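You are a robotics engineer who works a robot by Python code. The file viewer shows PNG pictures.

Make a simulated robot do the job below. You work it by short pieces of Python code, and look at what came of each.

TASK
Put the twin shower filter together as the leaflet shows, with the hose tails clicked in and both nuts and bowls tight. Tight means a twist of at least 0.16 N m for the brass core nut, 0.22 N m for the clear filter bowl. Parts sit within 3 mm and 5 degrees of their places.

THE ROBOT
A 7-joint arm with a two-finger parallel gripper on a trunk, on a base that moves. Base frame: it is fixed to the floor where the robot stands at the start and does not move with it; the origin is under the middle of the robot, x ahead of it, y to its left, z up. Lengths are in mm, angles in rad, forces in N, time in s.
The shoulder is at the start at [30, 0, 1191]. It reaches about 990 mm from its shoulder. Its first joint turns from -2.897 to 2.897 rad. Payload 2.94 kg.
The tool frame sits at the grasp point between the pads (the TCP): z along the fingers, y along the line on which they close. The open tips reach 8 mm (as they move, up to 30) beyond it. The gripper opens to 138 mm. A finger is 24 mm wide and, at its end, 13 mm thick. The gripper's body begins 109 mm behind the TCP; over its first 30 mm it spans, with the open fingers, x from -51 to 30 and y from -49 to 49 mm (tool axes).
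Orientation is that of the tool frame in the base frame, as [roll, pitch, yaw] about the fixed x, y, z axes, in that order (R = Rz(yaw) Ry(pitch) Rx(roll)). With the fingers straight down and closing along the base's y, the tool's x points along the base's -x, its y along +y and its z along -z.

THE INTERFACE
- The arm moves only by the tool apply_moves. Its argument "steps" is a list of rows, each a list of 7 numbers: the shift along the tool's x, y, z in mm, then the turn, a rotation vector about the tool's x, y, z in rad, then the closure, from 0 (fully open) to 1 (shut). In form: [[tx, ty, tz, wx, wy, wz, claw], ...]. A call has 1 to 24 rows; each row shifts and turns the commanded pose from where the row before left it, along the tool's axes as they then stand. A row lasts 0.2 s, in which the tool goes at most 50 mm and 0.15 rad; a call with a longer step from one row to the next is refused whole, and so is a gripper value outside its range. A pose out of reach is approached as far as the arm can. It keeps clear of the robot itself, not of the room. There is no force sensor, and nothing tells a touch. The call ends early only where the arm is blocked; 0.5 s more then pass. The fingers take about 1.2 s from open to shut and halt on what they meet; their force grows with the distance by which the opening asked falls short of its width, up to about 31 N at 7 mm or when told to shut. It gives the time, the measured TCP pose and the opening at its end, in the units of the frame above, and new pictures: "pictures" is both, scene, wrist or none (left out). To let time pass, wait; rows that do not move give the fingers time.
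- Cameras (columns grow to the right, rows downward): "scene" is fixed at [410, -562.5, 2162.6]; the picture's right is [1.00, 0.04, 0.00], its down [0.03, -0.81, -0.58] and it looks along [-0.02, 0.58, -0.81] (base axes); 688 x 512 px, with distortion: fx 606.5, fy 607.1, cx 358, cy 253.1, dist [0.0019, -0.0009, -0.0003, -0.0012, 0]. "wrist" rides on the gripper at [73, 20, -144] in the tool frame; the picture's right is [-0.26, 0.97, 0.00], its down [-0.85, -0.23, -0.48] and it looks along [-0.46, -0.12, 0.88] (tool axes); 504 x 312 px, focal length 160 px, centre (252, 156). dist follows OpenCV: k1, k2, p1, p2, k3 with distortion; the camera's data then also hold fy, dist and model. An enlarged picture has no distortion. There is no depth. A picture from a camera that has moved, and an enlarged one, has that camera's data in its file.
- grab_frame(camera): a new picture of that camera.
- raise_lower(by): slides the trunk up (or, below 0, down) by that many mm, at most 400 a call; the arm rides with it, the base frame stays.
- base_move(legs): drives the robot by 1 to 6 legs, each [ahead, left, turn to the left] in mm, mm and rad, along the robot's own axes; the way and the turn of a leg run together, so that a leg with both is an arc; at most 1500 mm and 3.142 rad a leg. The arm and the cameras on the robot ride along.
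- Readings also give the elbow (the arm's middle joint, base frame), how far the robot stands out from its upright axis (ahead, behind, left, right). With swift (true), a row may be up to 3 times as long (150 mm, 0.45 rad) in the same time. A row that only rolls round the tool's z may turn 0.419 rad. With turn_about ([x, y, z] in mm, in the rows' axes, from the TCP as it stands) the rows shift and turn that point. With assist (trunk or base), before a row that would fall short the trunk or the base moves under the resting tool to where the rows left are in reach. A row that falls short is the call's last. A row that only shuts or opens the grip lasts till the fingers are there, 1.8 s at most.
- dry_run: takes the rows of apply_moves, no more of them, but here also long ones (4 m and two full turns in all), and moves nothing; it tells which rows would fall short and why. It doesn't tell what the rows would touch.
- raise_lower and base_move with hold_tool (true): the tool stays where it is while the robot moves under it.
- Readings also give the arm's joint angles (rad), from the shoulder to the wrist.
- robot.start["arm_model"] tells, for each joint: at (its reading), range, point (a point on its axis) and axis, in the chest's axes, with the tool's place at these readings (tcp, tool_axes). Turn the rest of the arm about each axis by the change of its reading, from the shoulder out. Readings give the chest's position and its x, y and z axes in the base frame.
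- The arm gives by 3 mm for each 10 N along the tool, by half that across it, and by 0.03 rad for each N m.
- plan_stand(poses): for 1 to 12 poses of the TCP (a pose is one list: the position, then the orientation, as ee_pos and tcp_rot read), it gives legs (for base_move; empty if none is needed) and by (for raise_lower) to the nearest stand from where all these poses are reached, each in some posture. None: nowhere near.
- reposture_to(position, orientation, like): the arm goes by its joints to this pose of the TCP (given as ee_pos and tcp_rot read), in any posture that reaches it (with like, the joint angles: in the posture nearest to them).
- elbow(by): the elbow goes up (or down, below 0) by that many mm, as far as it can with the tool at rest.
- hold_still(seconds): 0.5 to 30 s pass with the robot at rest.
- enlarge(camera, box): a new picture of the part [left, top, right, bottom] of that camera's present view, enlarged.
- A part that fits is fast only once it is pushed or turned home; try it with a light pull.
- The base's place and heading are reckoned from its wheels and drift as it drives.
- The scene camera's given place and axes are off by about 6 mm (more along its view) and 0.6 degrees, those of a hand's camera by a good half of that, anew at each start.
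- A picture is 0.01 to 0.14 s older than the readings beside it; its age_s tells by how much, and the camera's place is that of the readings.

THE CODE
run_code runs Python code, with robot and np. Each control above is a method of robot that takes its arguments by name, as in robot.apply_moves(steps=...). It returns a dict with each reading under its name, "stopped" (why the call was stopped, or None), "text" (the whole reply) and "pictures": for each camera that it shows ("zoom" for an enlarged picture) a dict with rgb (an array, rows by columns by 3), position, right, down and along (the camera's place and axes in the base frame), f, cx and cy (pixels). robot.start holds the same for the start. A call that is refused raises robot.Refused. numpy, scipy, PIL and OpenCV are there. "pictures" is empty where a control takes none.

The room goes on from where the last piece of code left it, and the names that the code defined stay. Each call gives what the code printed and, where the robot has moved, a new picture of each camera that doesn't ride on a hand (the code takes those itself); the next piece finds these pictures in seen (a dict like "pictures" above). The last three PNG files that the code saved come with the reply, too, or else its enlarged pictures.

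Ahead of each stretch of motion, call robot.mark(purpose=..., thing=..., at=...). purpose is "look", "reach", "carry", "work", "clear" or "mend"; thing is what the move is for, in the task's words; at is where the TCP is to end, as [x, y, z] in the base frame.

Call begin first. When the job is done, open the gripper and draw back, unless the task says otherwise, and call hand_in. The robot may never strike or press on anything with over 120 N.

Request:
begin()

```text
The code runs in /workdir/runs/start0.
time_s: 0.0
ee_pos: [120.2, 332.5, 1208.0]
tcp_rot: [3.141, 0.0, -3.141]
opening: 138.0
joint angles: [-1.375, -0.093, -0.066, 1.969, -0.007, 1.265, 1.311]
elbow: [33.2, 0.9, 1555.4]
trunk travel left (down, up): [-411.0, 42.0]
robot x, y, heading: [2.1, 0.9, 0.002]
stands out: [283.0, 283.0, 426.0, 283.0]
chest position: [0.6, 0.3, 1192.1]
chest axes: [[1.0, 0.0, 0.0], [0.0, 1.0, 0.0], [0.0, 0.0, 1.0]]
at 0 s; pictures: scene
```

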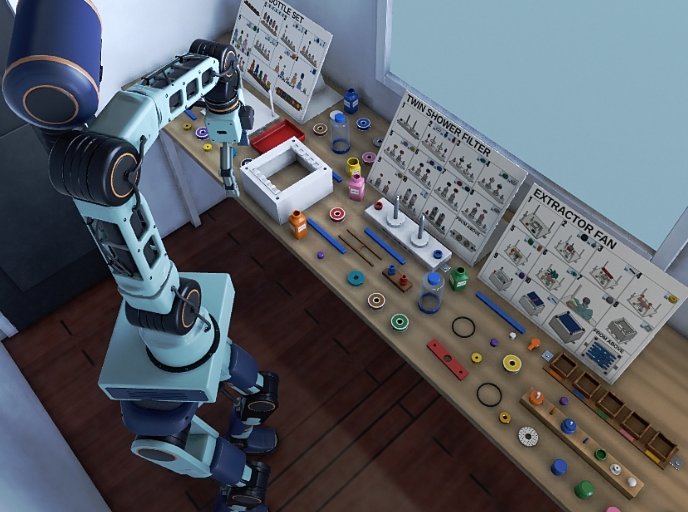

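```python
from PIL import Image
import cv2
print(robot.start.keys())
print({k:v for k,v in robot.start.items() if k!='pictures'})
def save(p,name,scale=1):
    im=Image.fromarray(np.asarray(p['rgb']).astype('uint8'))
    if scale!=1: im=im.resize((int(im.width*scale),int(im.height*scale)),Image.LANCZOS)
    im.save(name)
z=robot.enlarge(camera='scene',box=[360,80,540,270])
p=z['pictures']['zoom']; print({k:v for k,v in p.items() if k!='rgb'},p['rgb'].shape)
save(p,'a.png',2)
w=robot.grab_frame(camera='wrist'); save(w['pictures']['wrist'],'w.png',2)
```

```text
dict_keys(['stopped', 'text', 'time_s', 'ee_pos', 'tcp_rot', 'opening', 'joint angles', 'elbow', 'trunk travel left (down, up)', 'robot x, y, heading', 'stands out', 'chest position', 'chest axes', 'pictures', 'arm_model'])
{'stopped': None, 'text': 'time_s: 0.0\nee_pos: [120.2, 332.5, 1208.0]\ntcp_rot: [3.141, 0.0, -3.141]\nopening: 138.0\njoint angles: [-1.375, -0.093, -0.066, 1.969, -0.007, 1.265, 1.311]\nelbow: [33.2, 0.9, 1555.4]\ntrunk travel left (down, up): [-411.0, 42.0]\nrobot x, y, heading: [2.1, 0.9, 0.002]\nstands out: [283.0, 283.0, 426.0, 283.0]\nchest position: [0.6, 0.3, 1192.1]\nchest axes: [[1.0, 0.0, 0.0], [0.0, 1.0, 0.0], [0.0, 0.0, 1.0]]', 'time_s': 0.0, 'ee_pos': [120.2, 332.5, 1208.0], 'tcp_rot': [3.141, 0.0, -3.141], 'opening': 138.0, 'joint angles': [-1.375, -0.093, -0.066, 1.969, -0.007, 1.265, 1.311], 'elbow': [33.2, 0.9, 1555.4], 'trunk travel left (down, up)': [-411.0, 42.0], 'robot x, y, heading': [2.1, 0.9, 0.002], 'stands out': [283.0, 283.0, 426.0, 283.0], 'chest position': [0.6, 0.3, 1192.1], 'chest axes': [[1.0, 0.0, 0.0], [0.0, 1.0, 0.0], [0.0, 0.0, 1.0]], 'arm_model': {'at': [-1.37514, -0.09338, -0.06632, 1.96925, -0.00646, 1.26519, 1.31039], 'range': [[-2.86234, 2.86234], [-1.46608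, 2.05949], [-2.56563, 2.56563], [0.03491, 2.56563], [-2.86234, 2.86234], [-2.00713, 2.00713], [-3.00197, 3.00197]], 'point': [[30.0, 0.0, -140.0], [30.0, 0.0, 0.0], [28.0, -9.9, 107.5], [32.3, 0.0, 361.6], [62.6, 113.1, 360.6], [120.9, 332.5, 289.1], [120.9, 332.5, 219.1]], 'axis': [[0.0, 0.0, -1.0], [-0.9809, 0.1944, 0.0], [-0.0181, -0.0914, 0.9956], [-0.9659, 0.2587, 0.0062], [0.2449, 0.9218, -0.3005], [-0.9665, 0.2568, 0.0], [0.0001, 0.0003, -1.0]], 'slides': [False, False, False, False, False, False, False], 'tcp': [120.9, 332.6, 17.1], 'tool_axes': [[-1.0, -0.0007, -0.0001], [-0.0007, 1.0, 0.0003], [0.0001, 0.0003, -1.0]]}}
{'position': array([ 410. , -562.5, 2162.6]), 'right': array([0.9992, 0.0396, 0.    ]), 'down': array([ 0.0322, -0.8119, -0.5829]), 'along': array([-0.0231,  0.5824, -0.8126]), 'f': 1627.8, 'cx': 96.8, 'cy': 464.1, 'age_s': 0.12} (510, 688, 3)
at 0 s; pictures: a.png, w.png
```

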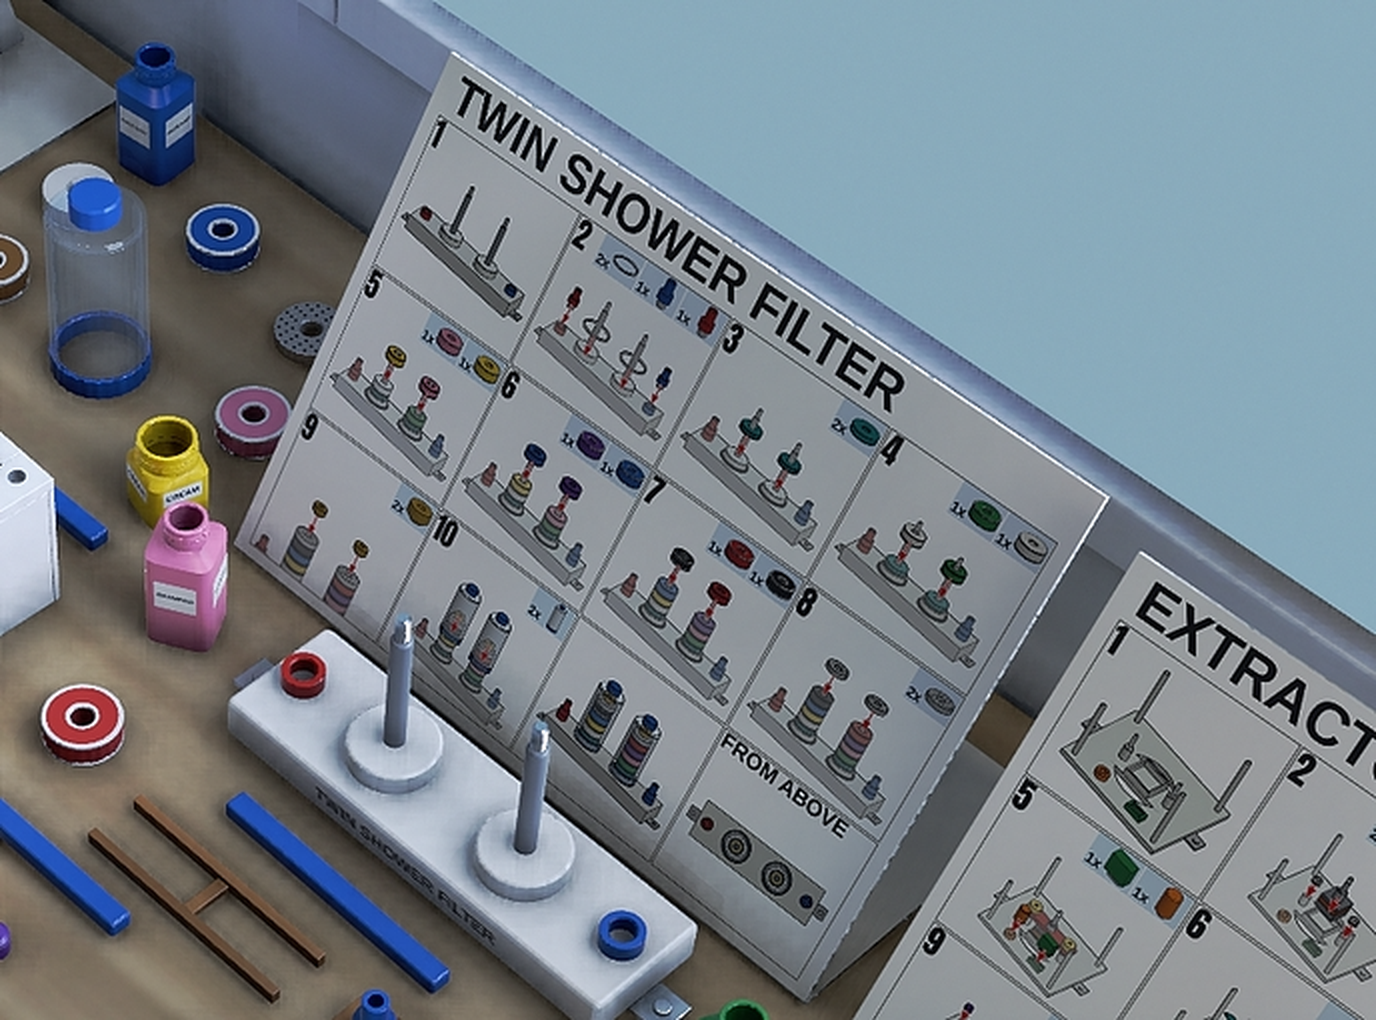

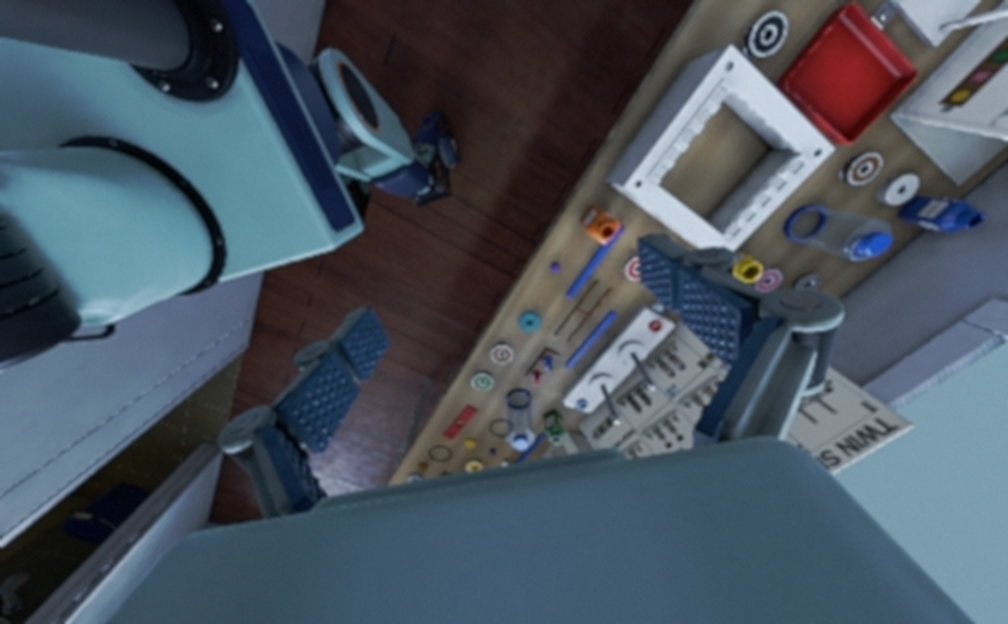

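```python
def zoom(box,name=None,cam='scene',scale=2):
    z=robot.enlarge(camera=cam,box=[float(b) for b in box])
    p=z['pictures']['zoom']
    if name: save(p,name,scale)
    return p
p=zoom([385,95,485,170],'a.png')
p=zoom([440,125,540,200],'b.png')
p=zoom([370,140,470,215],'c.png')
```

```text
at 0 s; pictures: a.png, b.png, c.png
```

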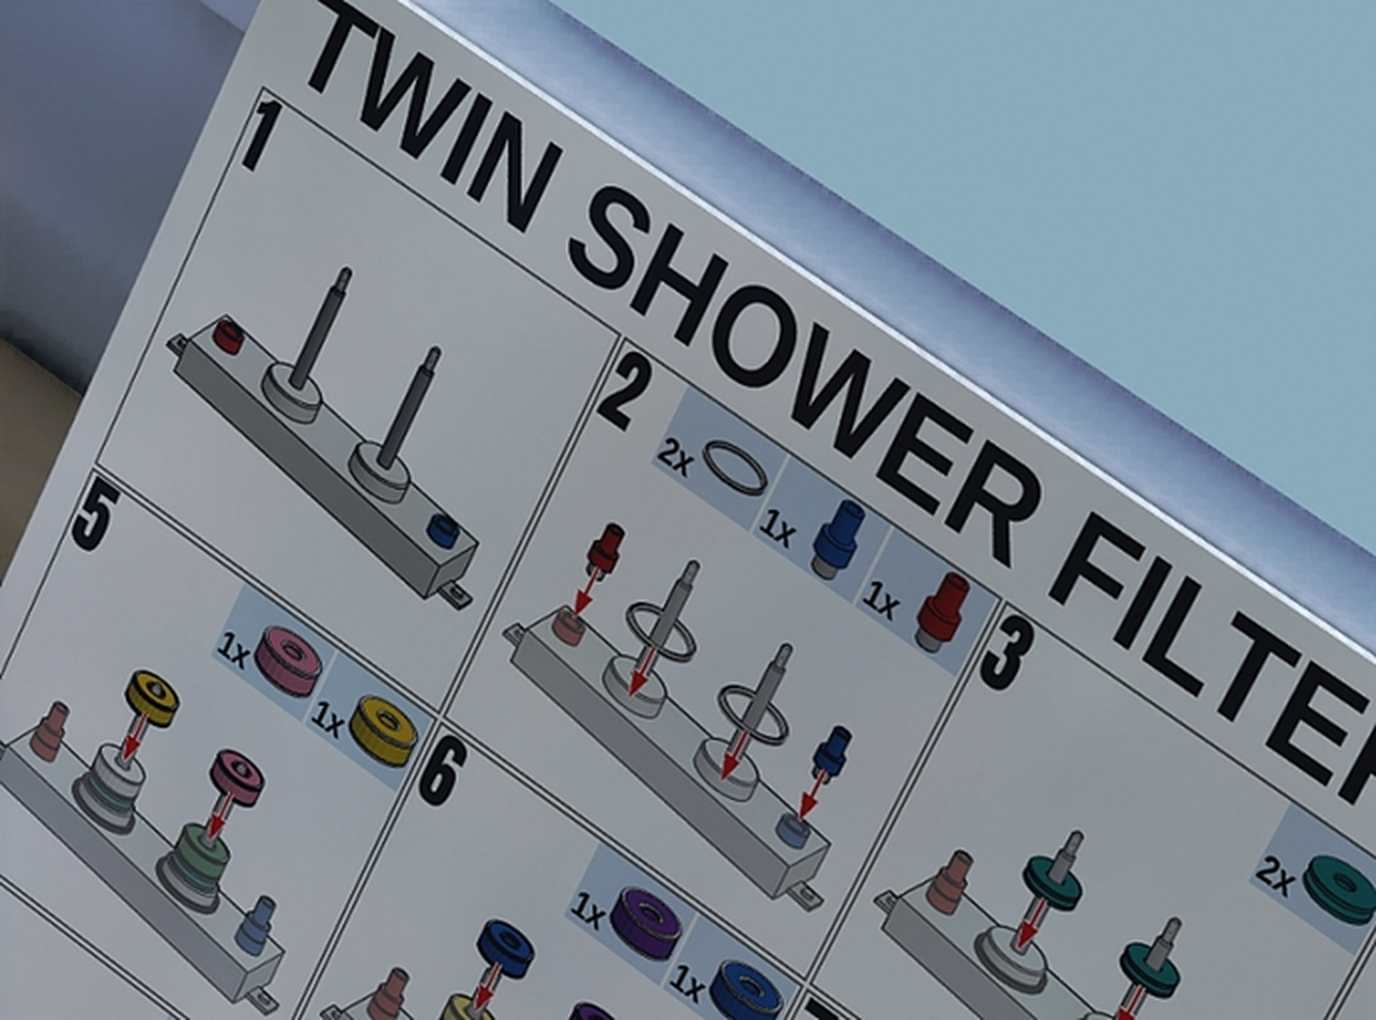

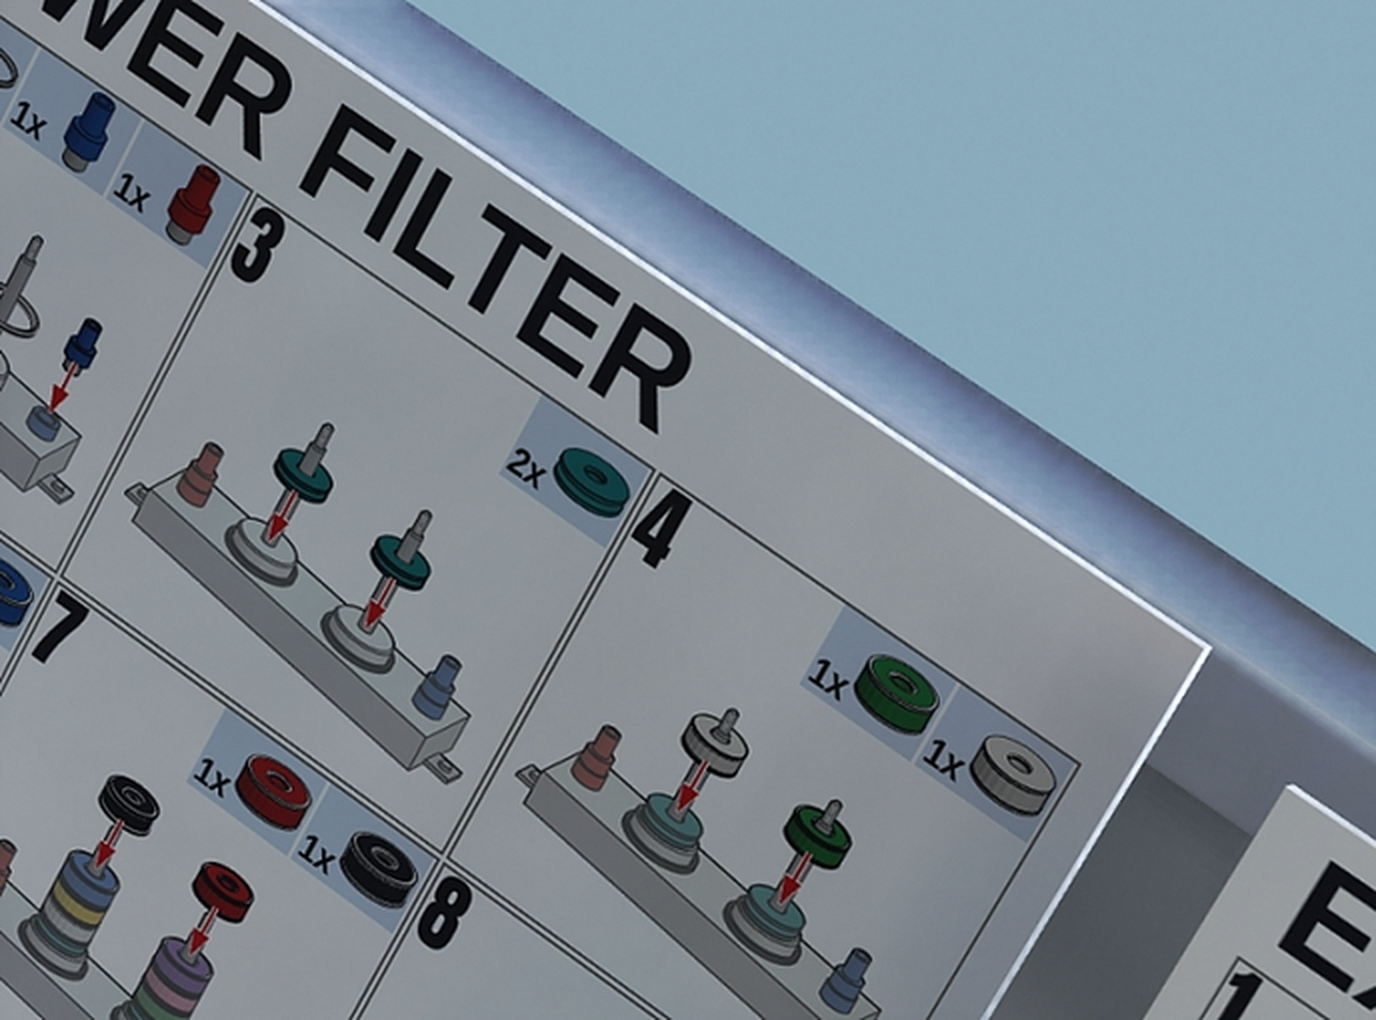

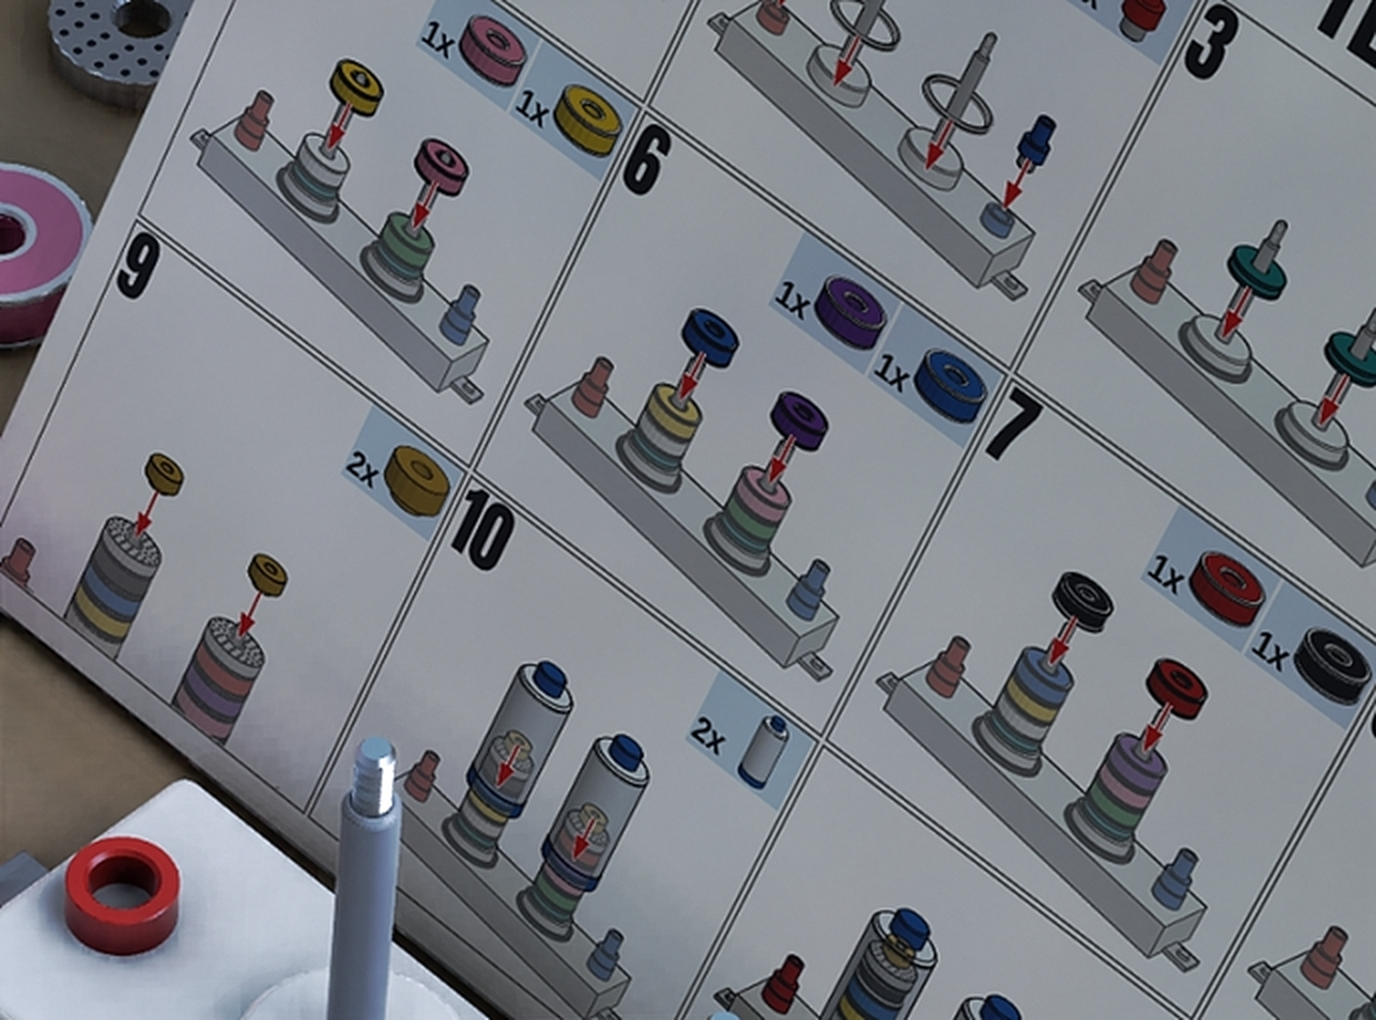

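```python
p=zoom([420,160,520,235],'a.png')
p=zoom([400,190,500,265],'b.png')
```

```text
at 0 s; pictures: a.png, b.png
```

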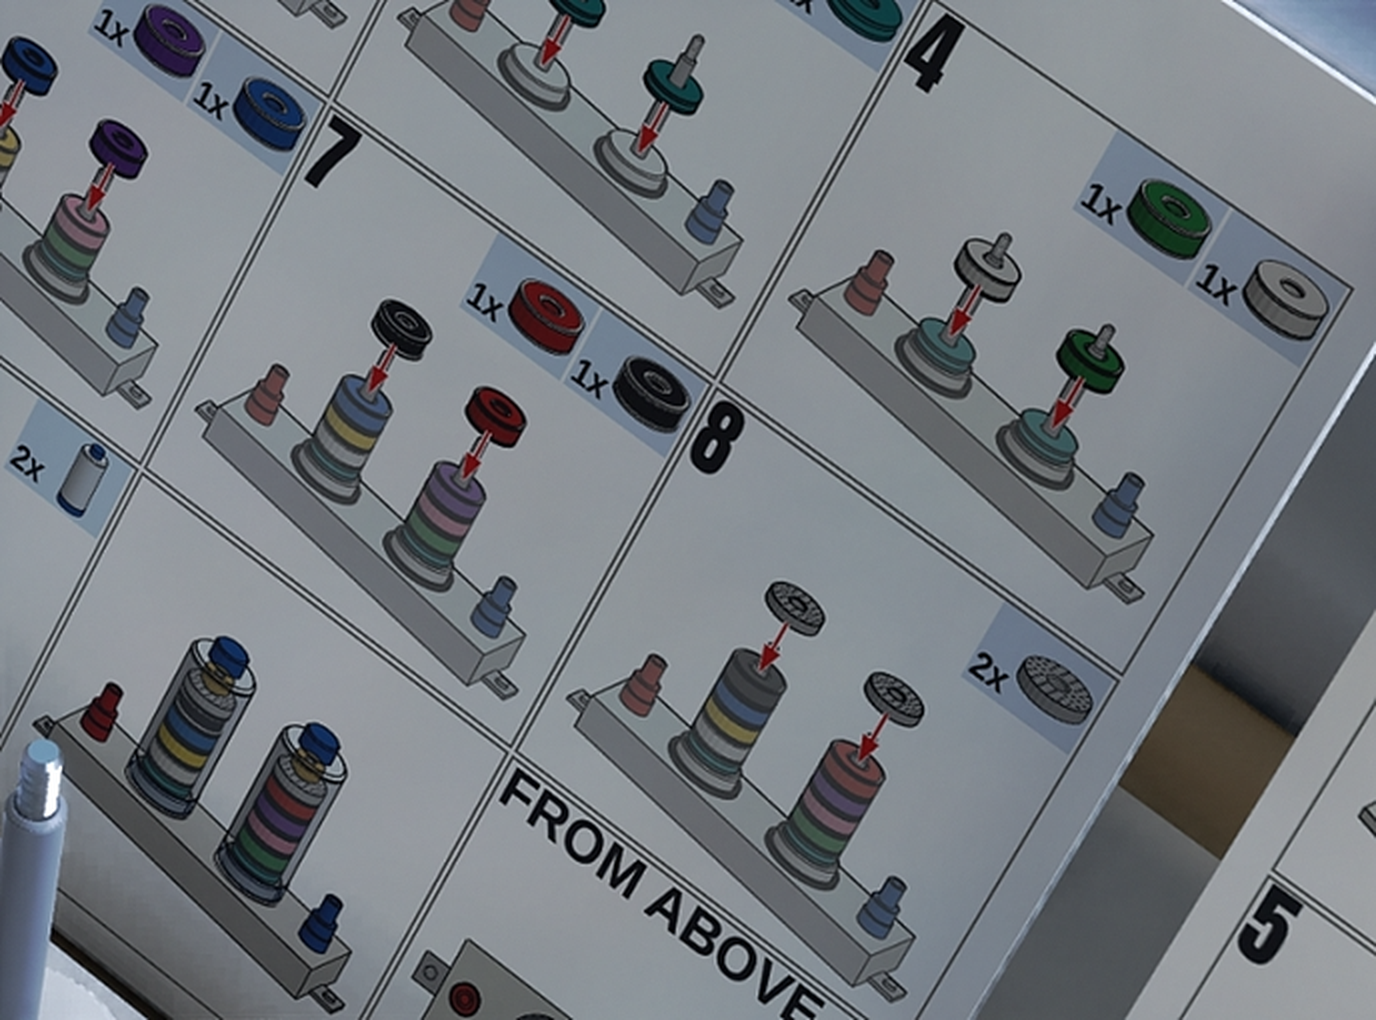

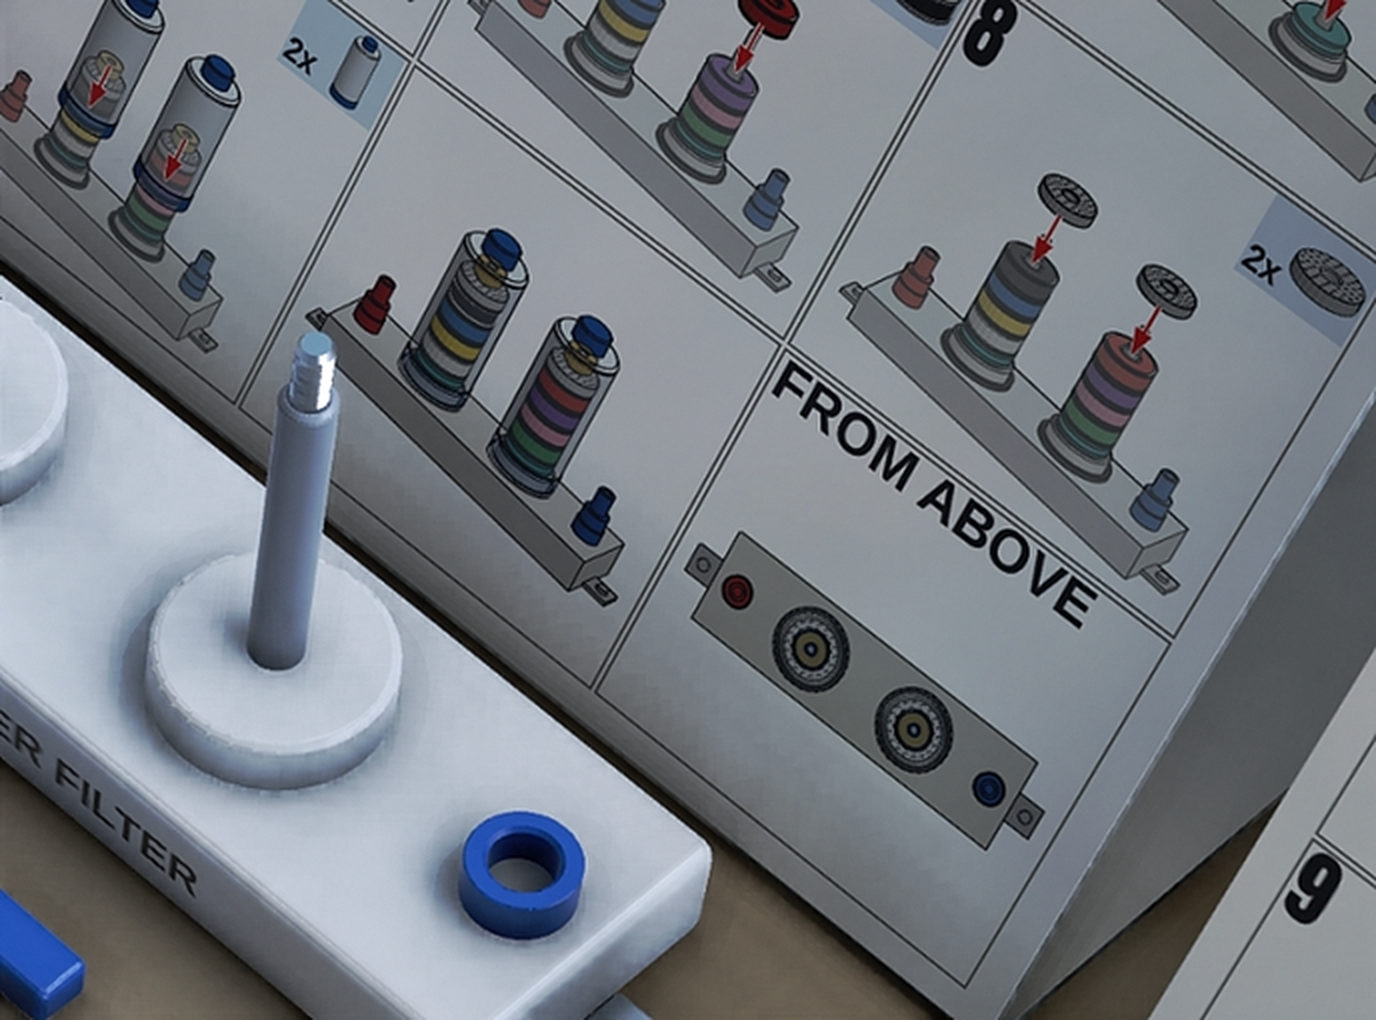

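```python
p=zoom([150,70,290,175],'a.png')
p=zoom([260,80,400,185],'b.png')
p=zoom([270,175,410,280],'c.png')
```

```text
at 0 s; pictures: a.png, b.png, c.png
```

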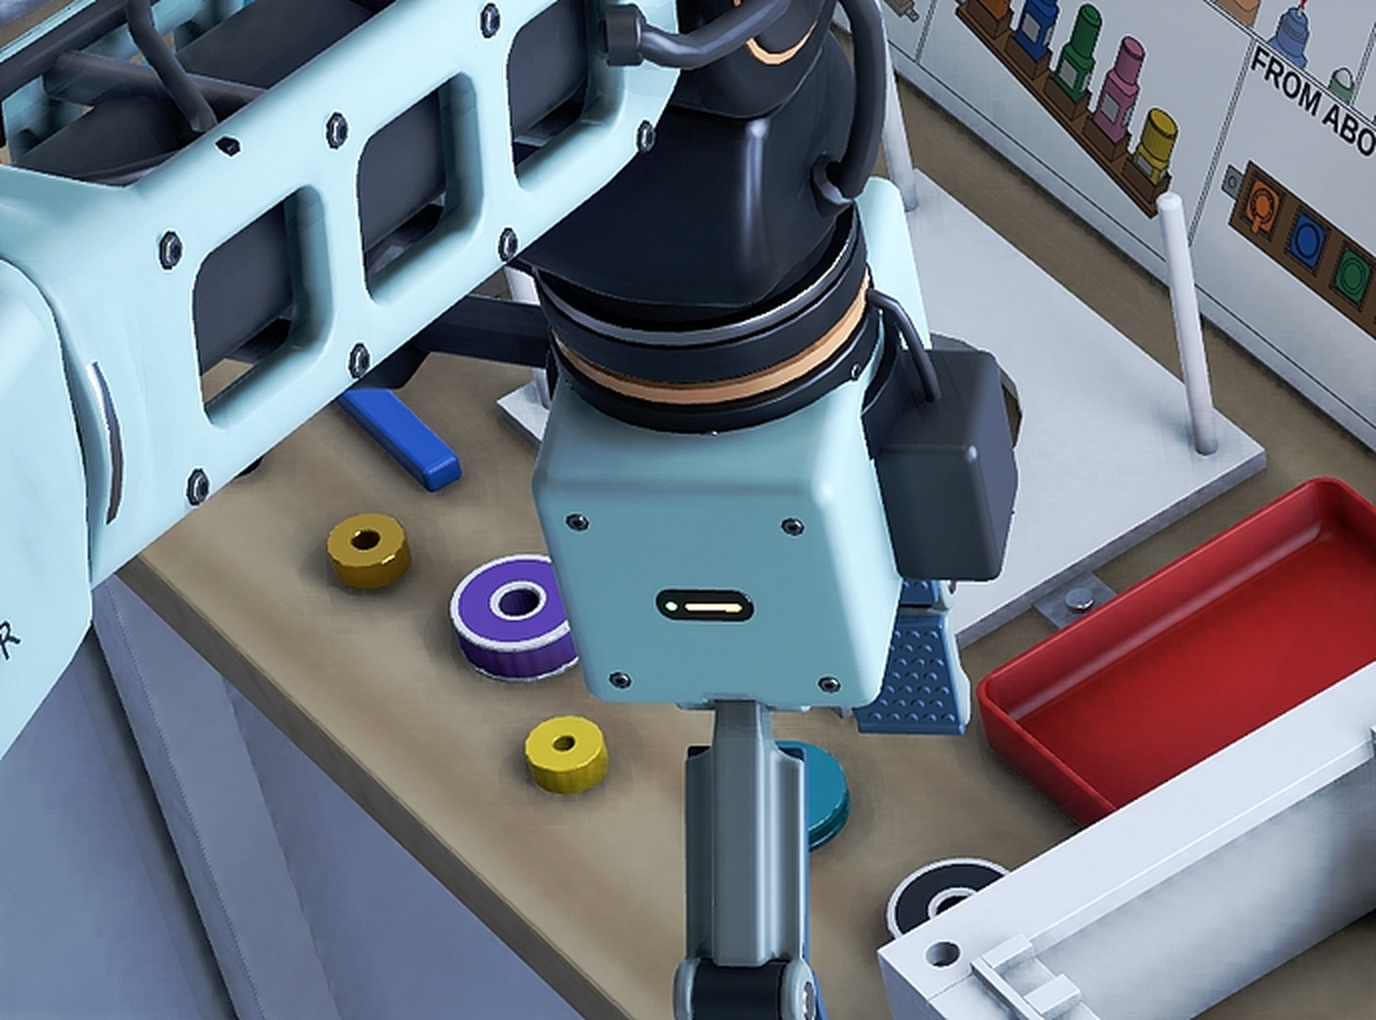

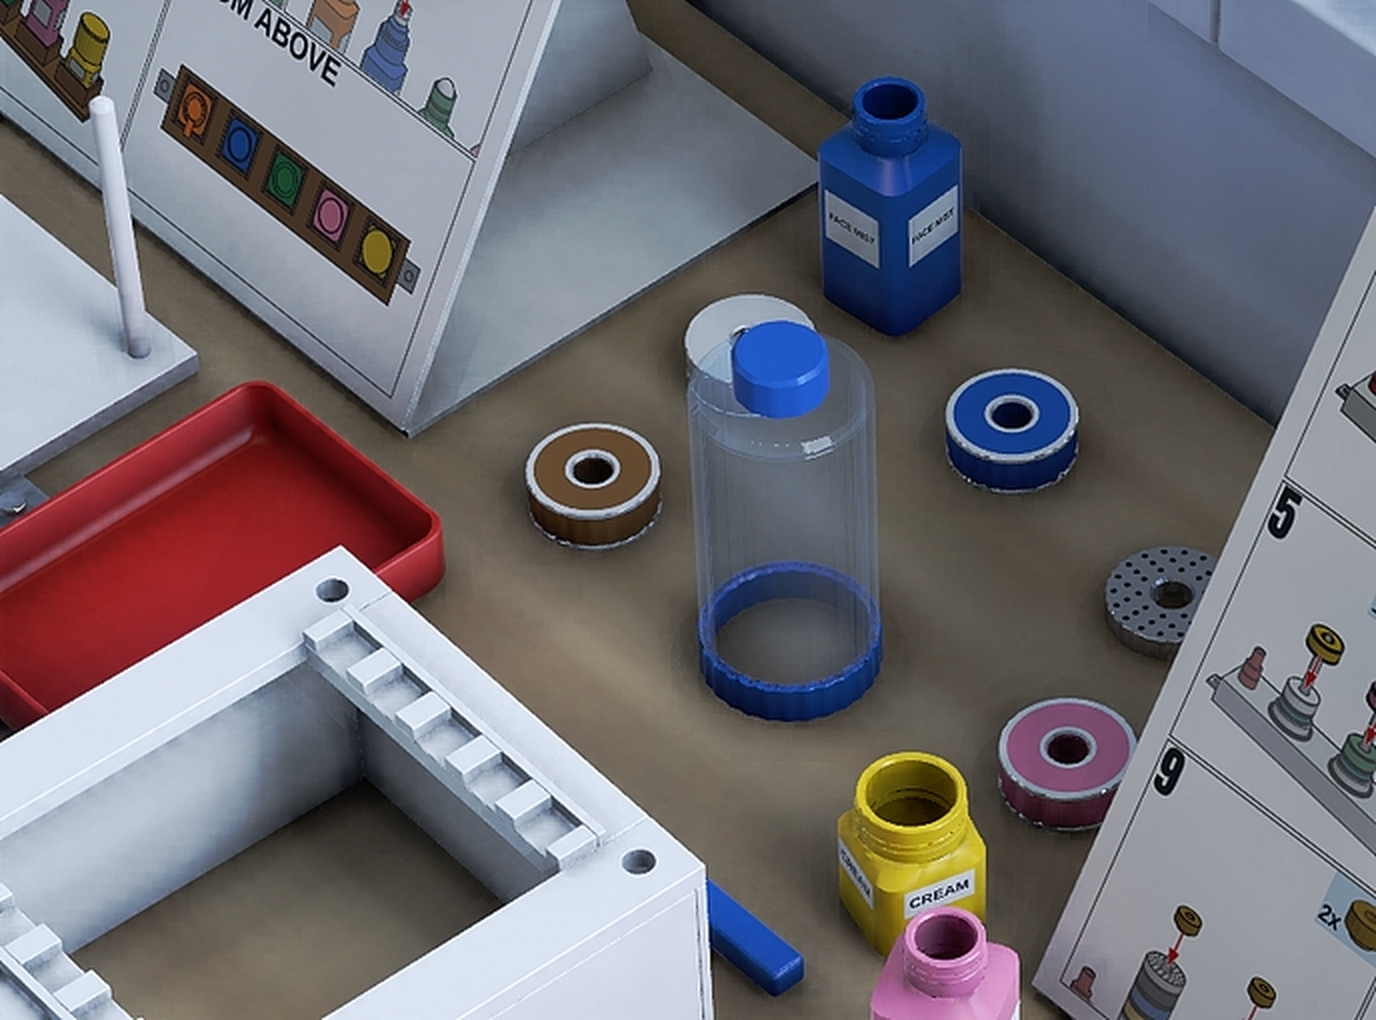

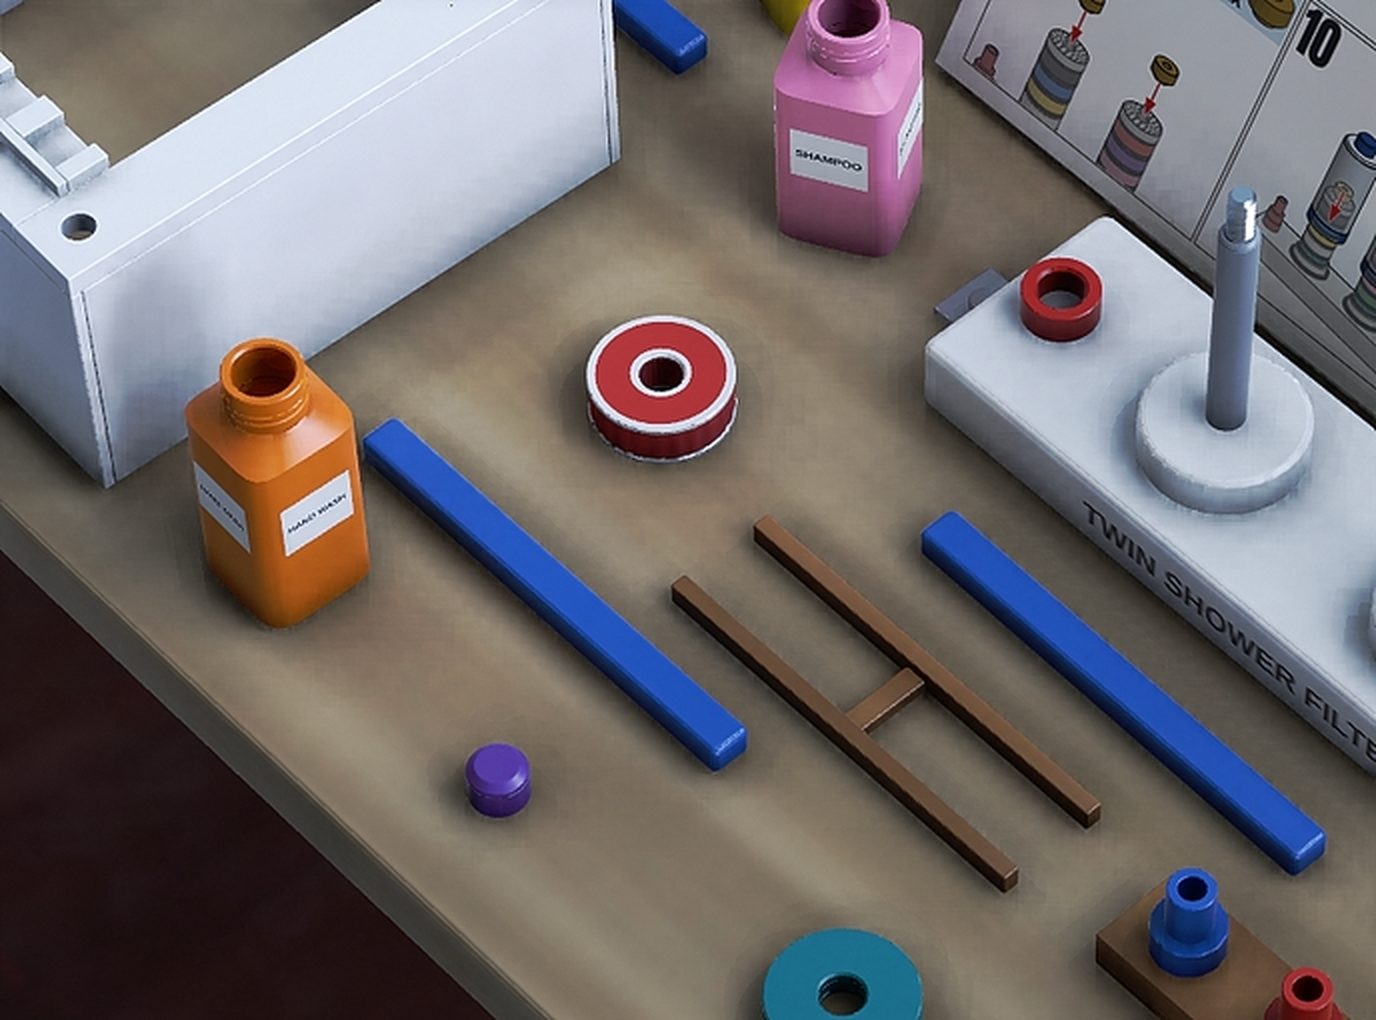

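```python
p=zoom([335,245,475,350],'a.png')
p=zoom([415,300,565,412],'b.png')
p=zoom([470,370,660,512],'c.png')
```

```text
at 0 s; pictures: a.png, b.png, c.png
```

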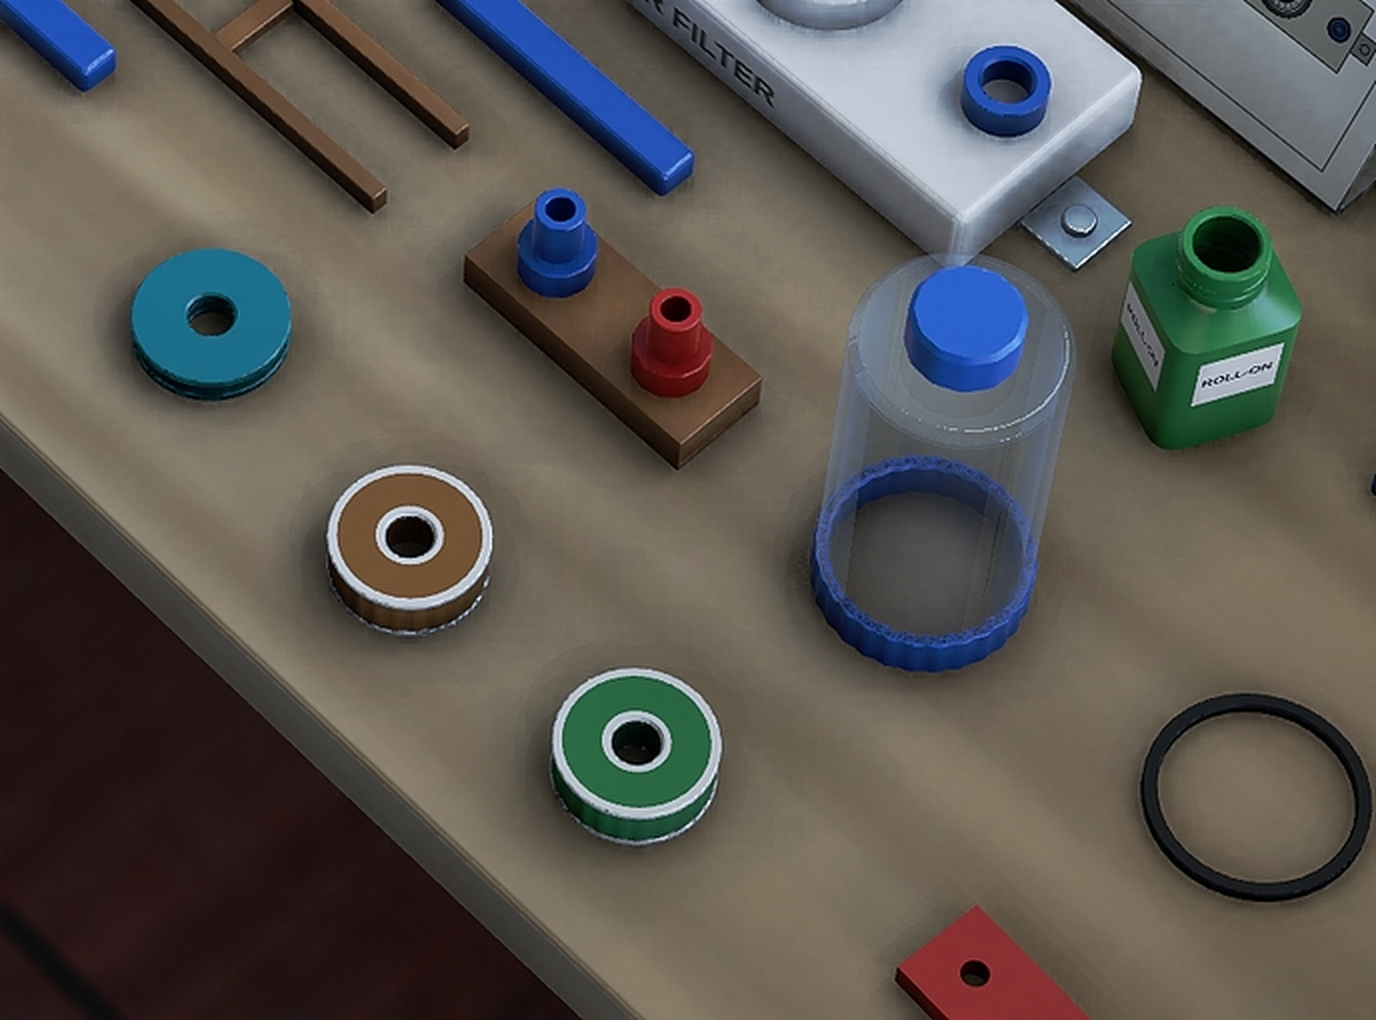

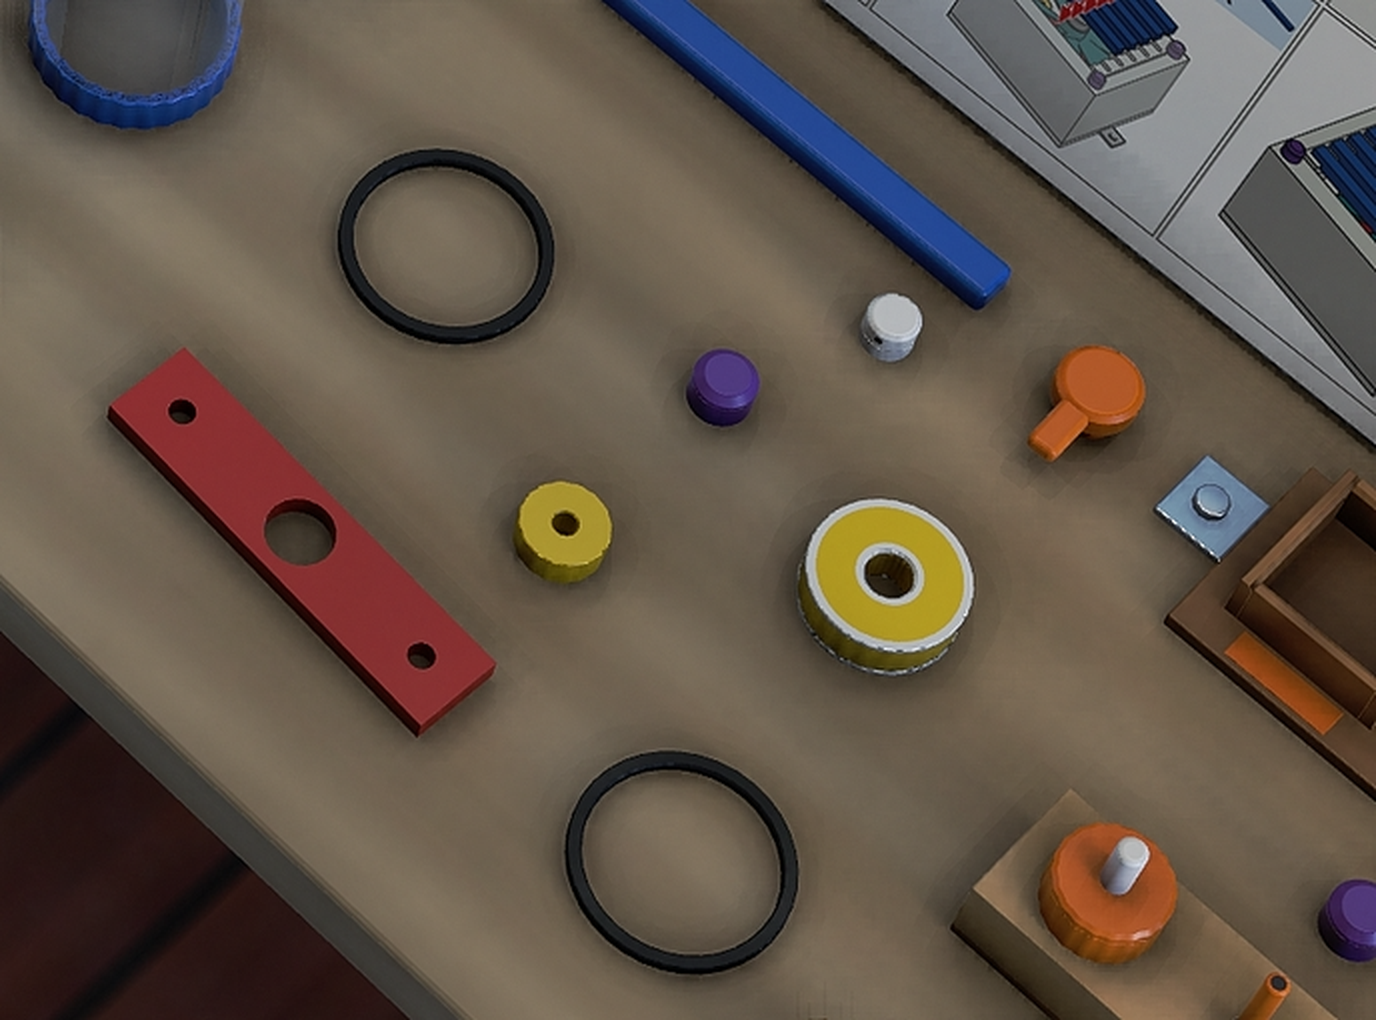

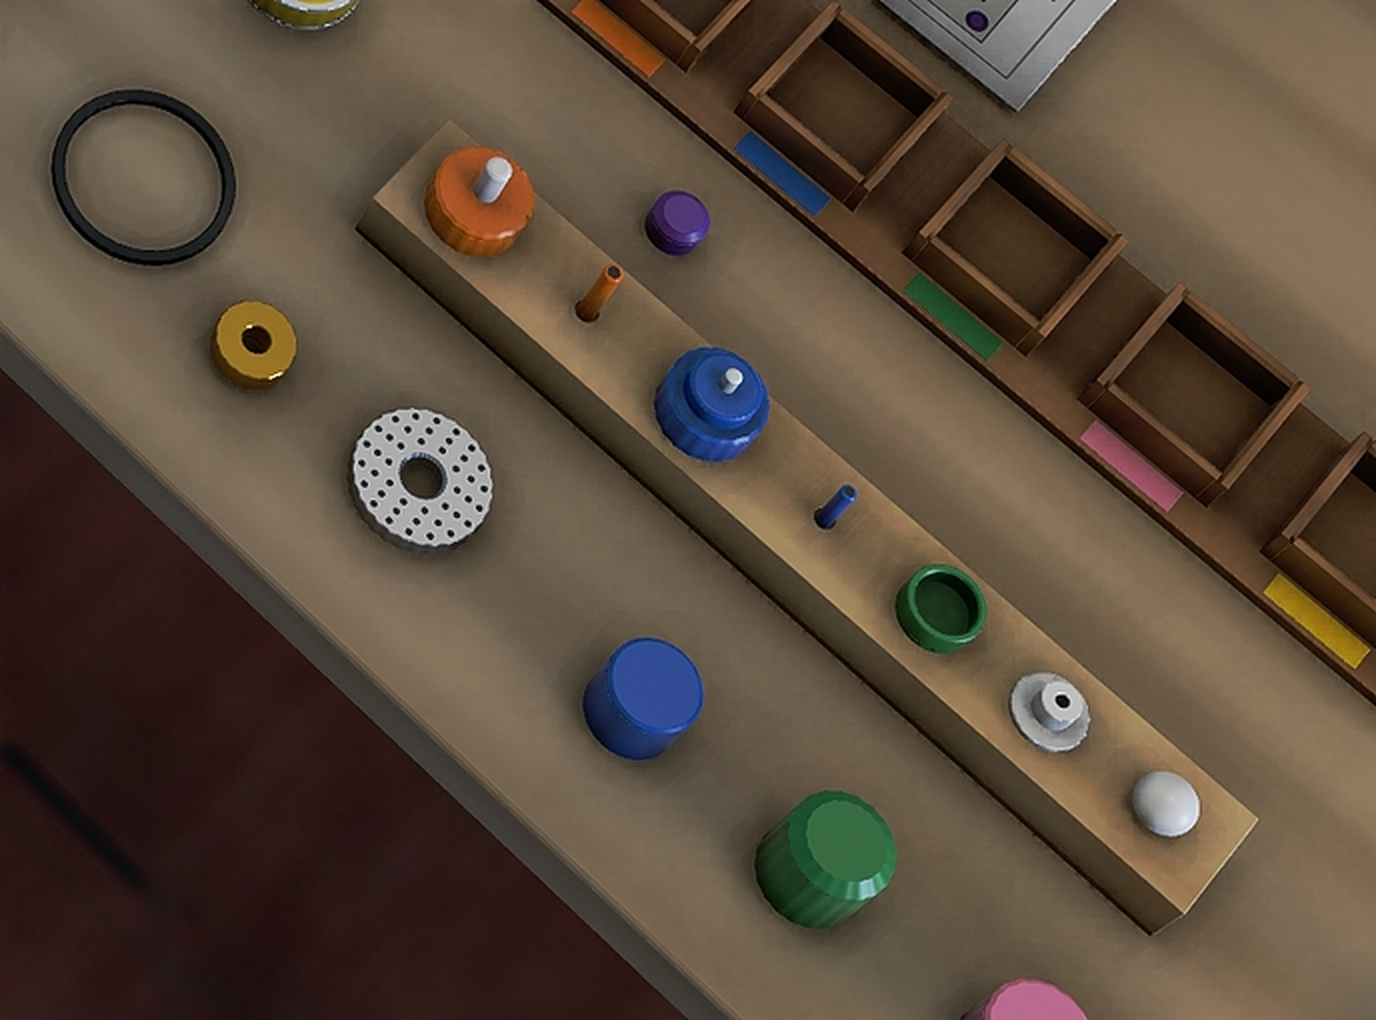

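```python
print(robot.start['pictures']['scene'].keys())
print({k:v for k,v in robot.start['pictures']['scene'].items() if k!='rgb'})
print({k:v for k,v in w['pictures']['wrist'].items() if k!='rgb'})
print(w['text'])
p=zoom([240,110,360,230],'a.png',cam='wrist'); print({k:v for k,v in p.items() if k!='rgb'},p['rgb'].shape)
p=zoom([340,0,504,150],'b.png',cam='wrist')
p=zoom([190,170,300,250],'c.png',cam='wrist')
```

```text
dict_keys(['position', 'right', 'down', 'along', 'f', 'cx', 'cy', 'fy', 'dist', 'model', 'age_s', 'rgb'])
{'position': array([ 410. , -562.5, 2162.6]), 'right': array([0.9992, 0.0396, 0.    ]), 'down': array([ 0.0322, -0.8119, -0.5829]), 'along': array([-0.0231,  0.5824, -0.8126]), 'f': 606.5, 'cx': 358.0, 'cy': 253.1, 'fy': 607.1, 'dist': array([ 0.0019, -0.0009, -0.0003, -0.0012,  0.    ]), 'model': 'radial', 'age_s': 0.12}
{'position': array([  49.1,  351.5, 1352. ]), 'right': array([ 0.2615,  0.9652, -0.0015]), 'down': array([ 0.8493, -0.2295,  0.4754]), 'along': array([ 0.4585, -0.1255, -0.8798]), 'f': 159.8, 'cx': 252.0, 'cy': 156.0, 'age_s': 0.04}
taken
{'position': array([  49.1,  351.5, 1352. ]), 'right': array([ 0.2615,  0.9652, -0.0015]), 'down': array([ 0.8493, -0.2295,  0.4754]), 'along': array([ 0.4585, -0.1255, -0.8798]), 'f': 415.4, 'cx': 127.2, 'cy': 119.6, 'age_s': 0.04} (312, 504, 3)
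at 0 s; pictures: a.png, b.png, c.png
```

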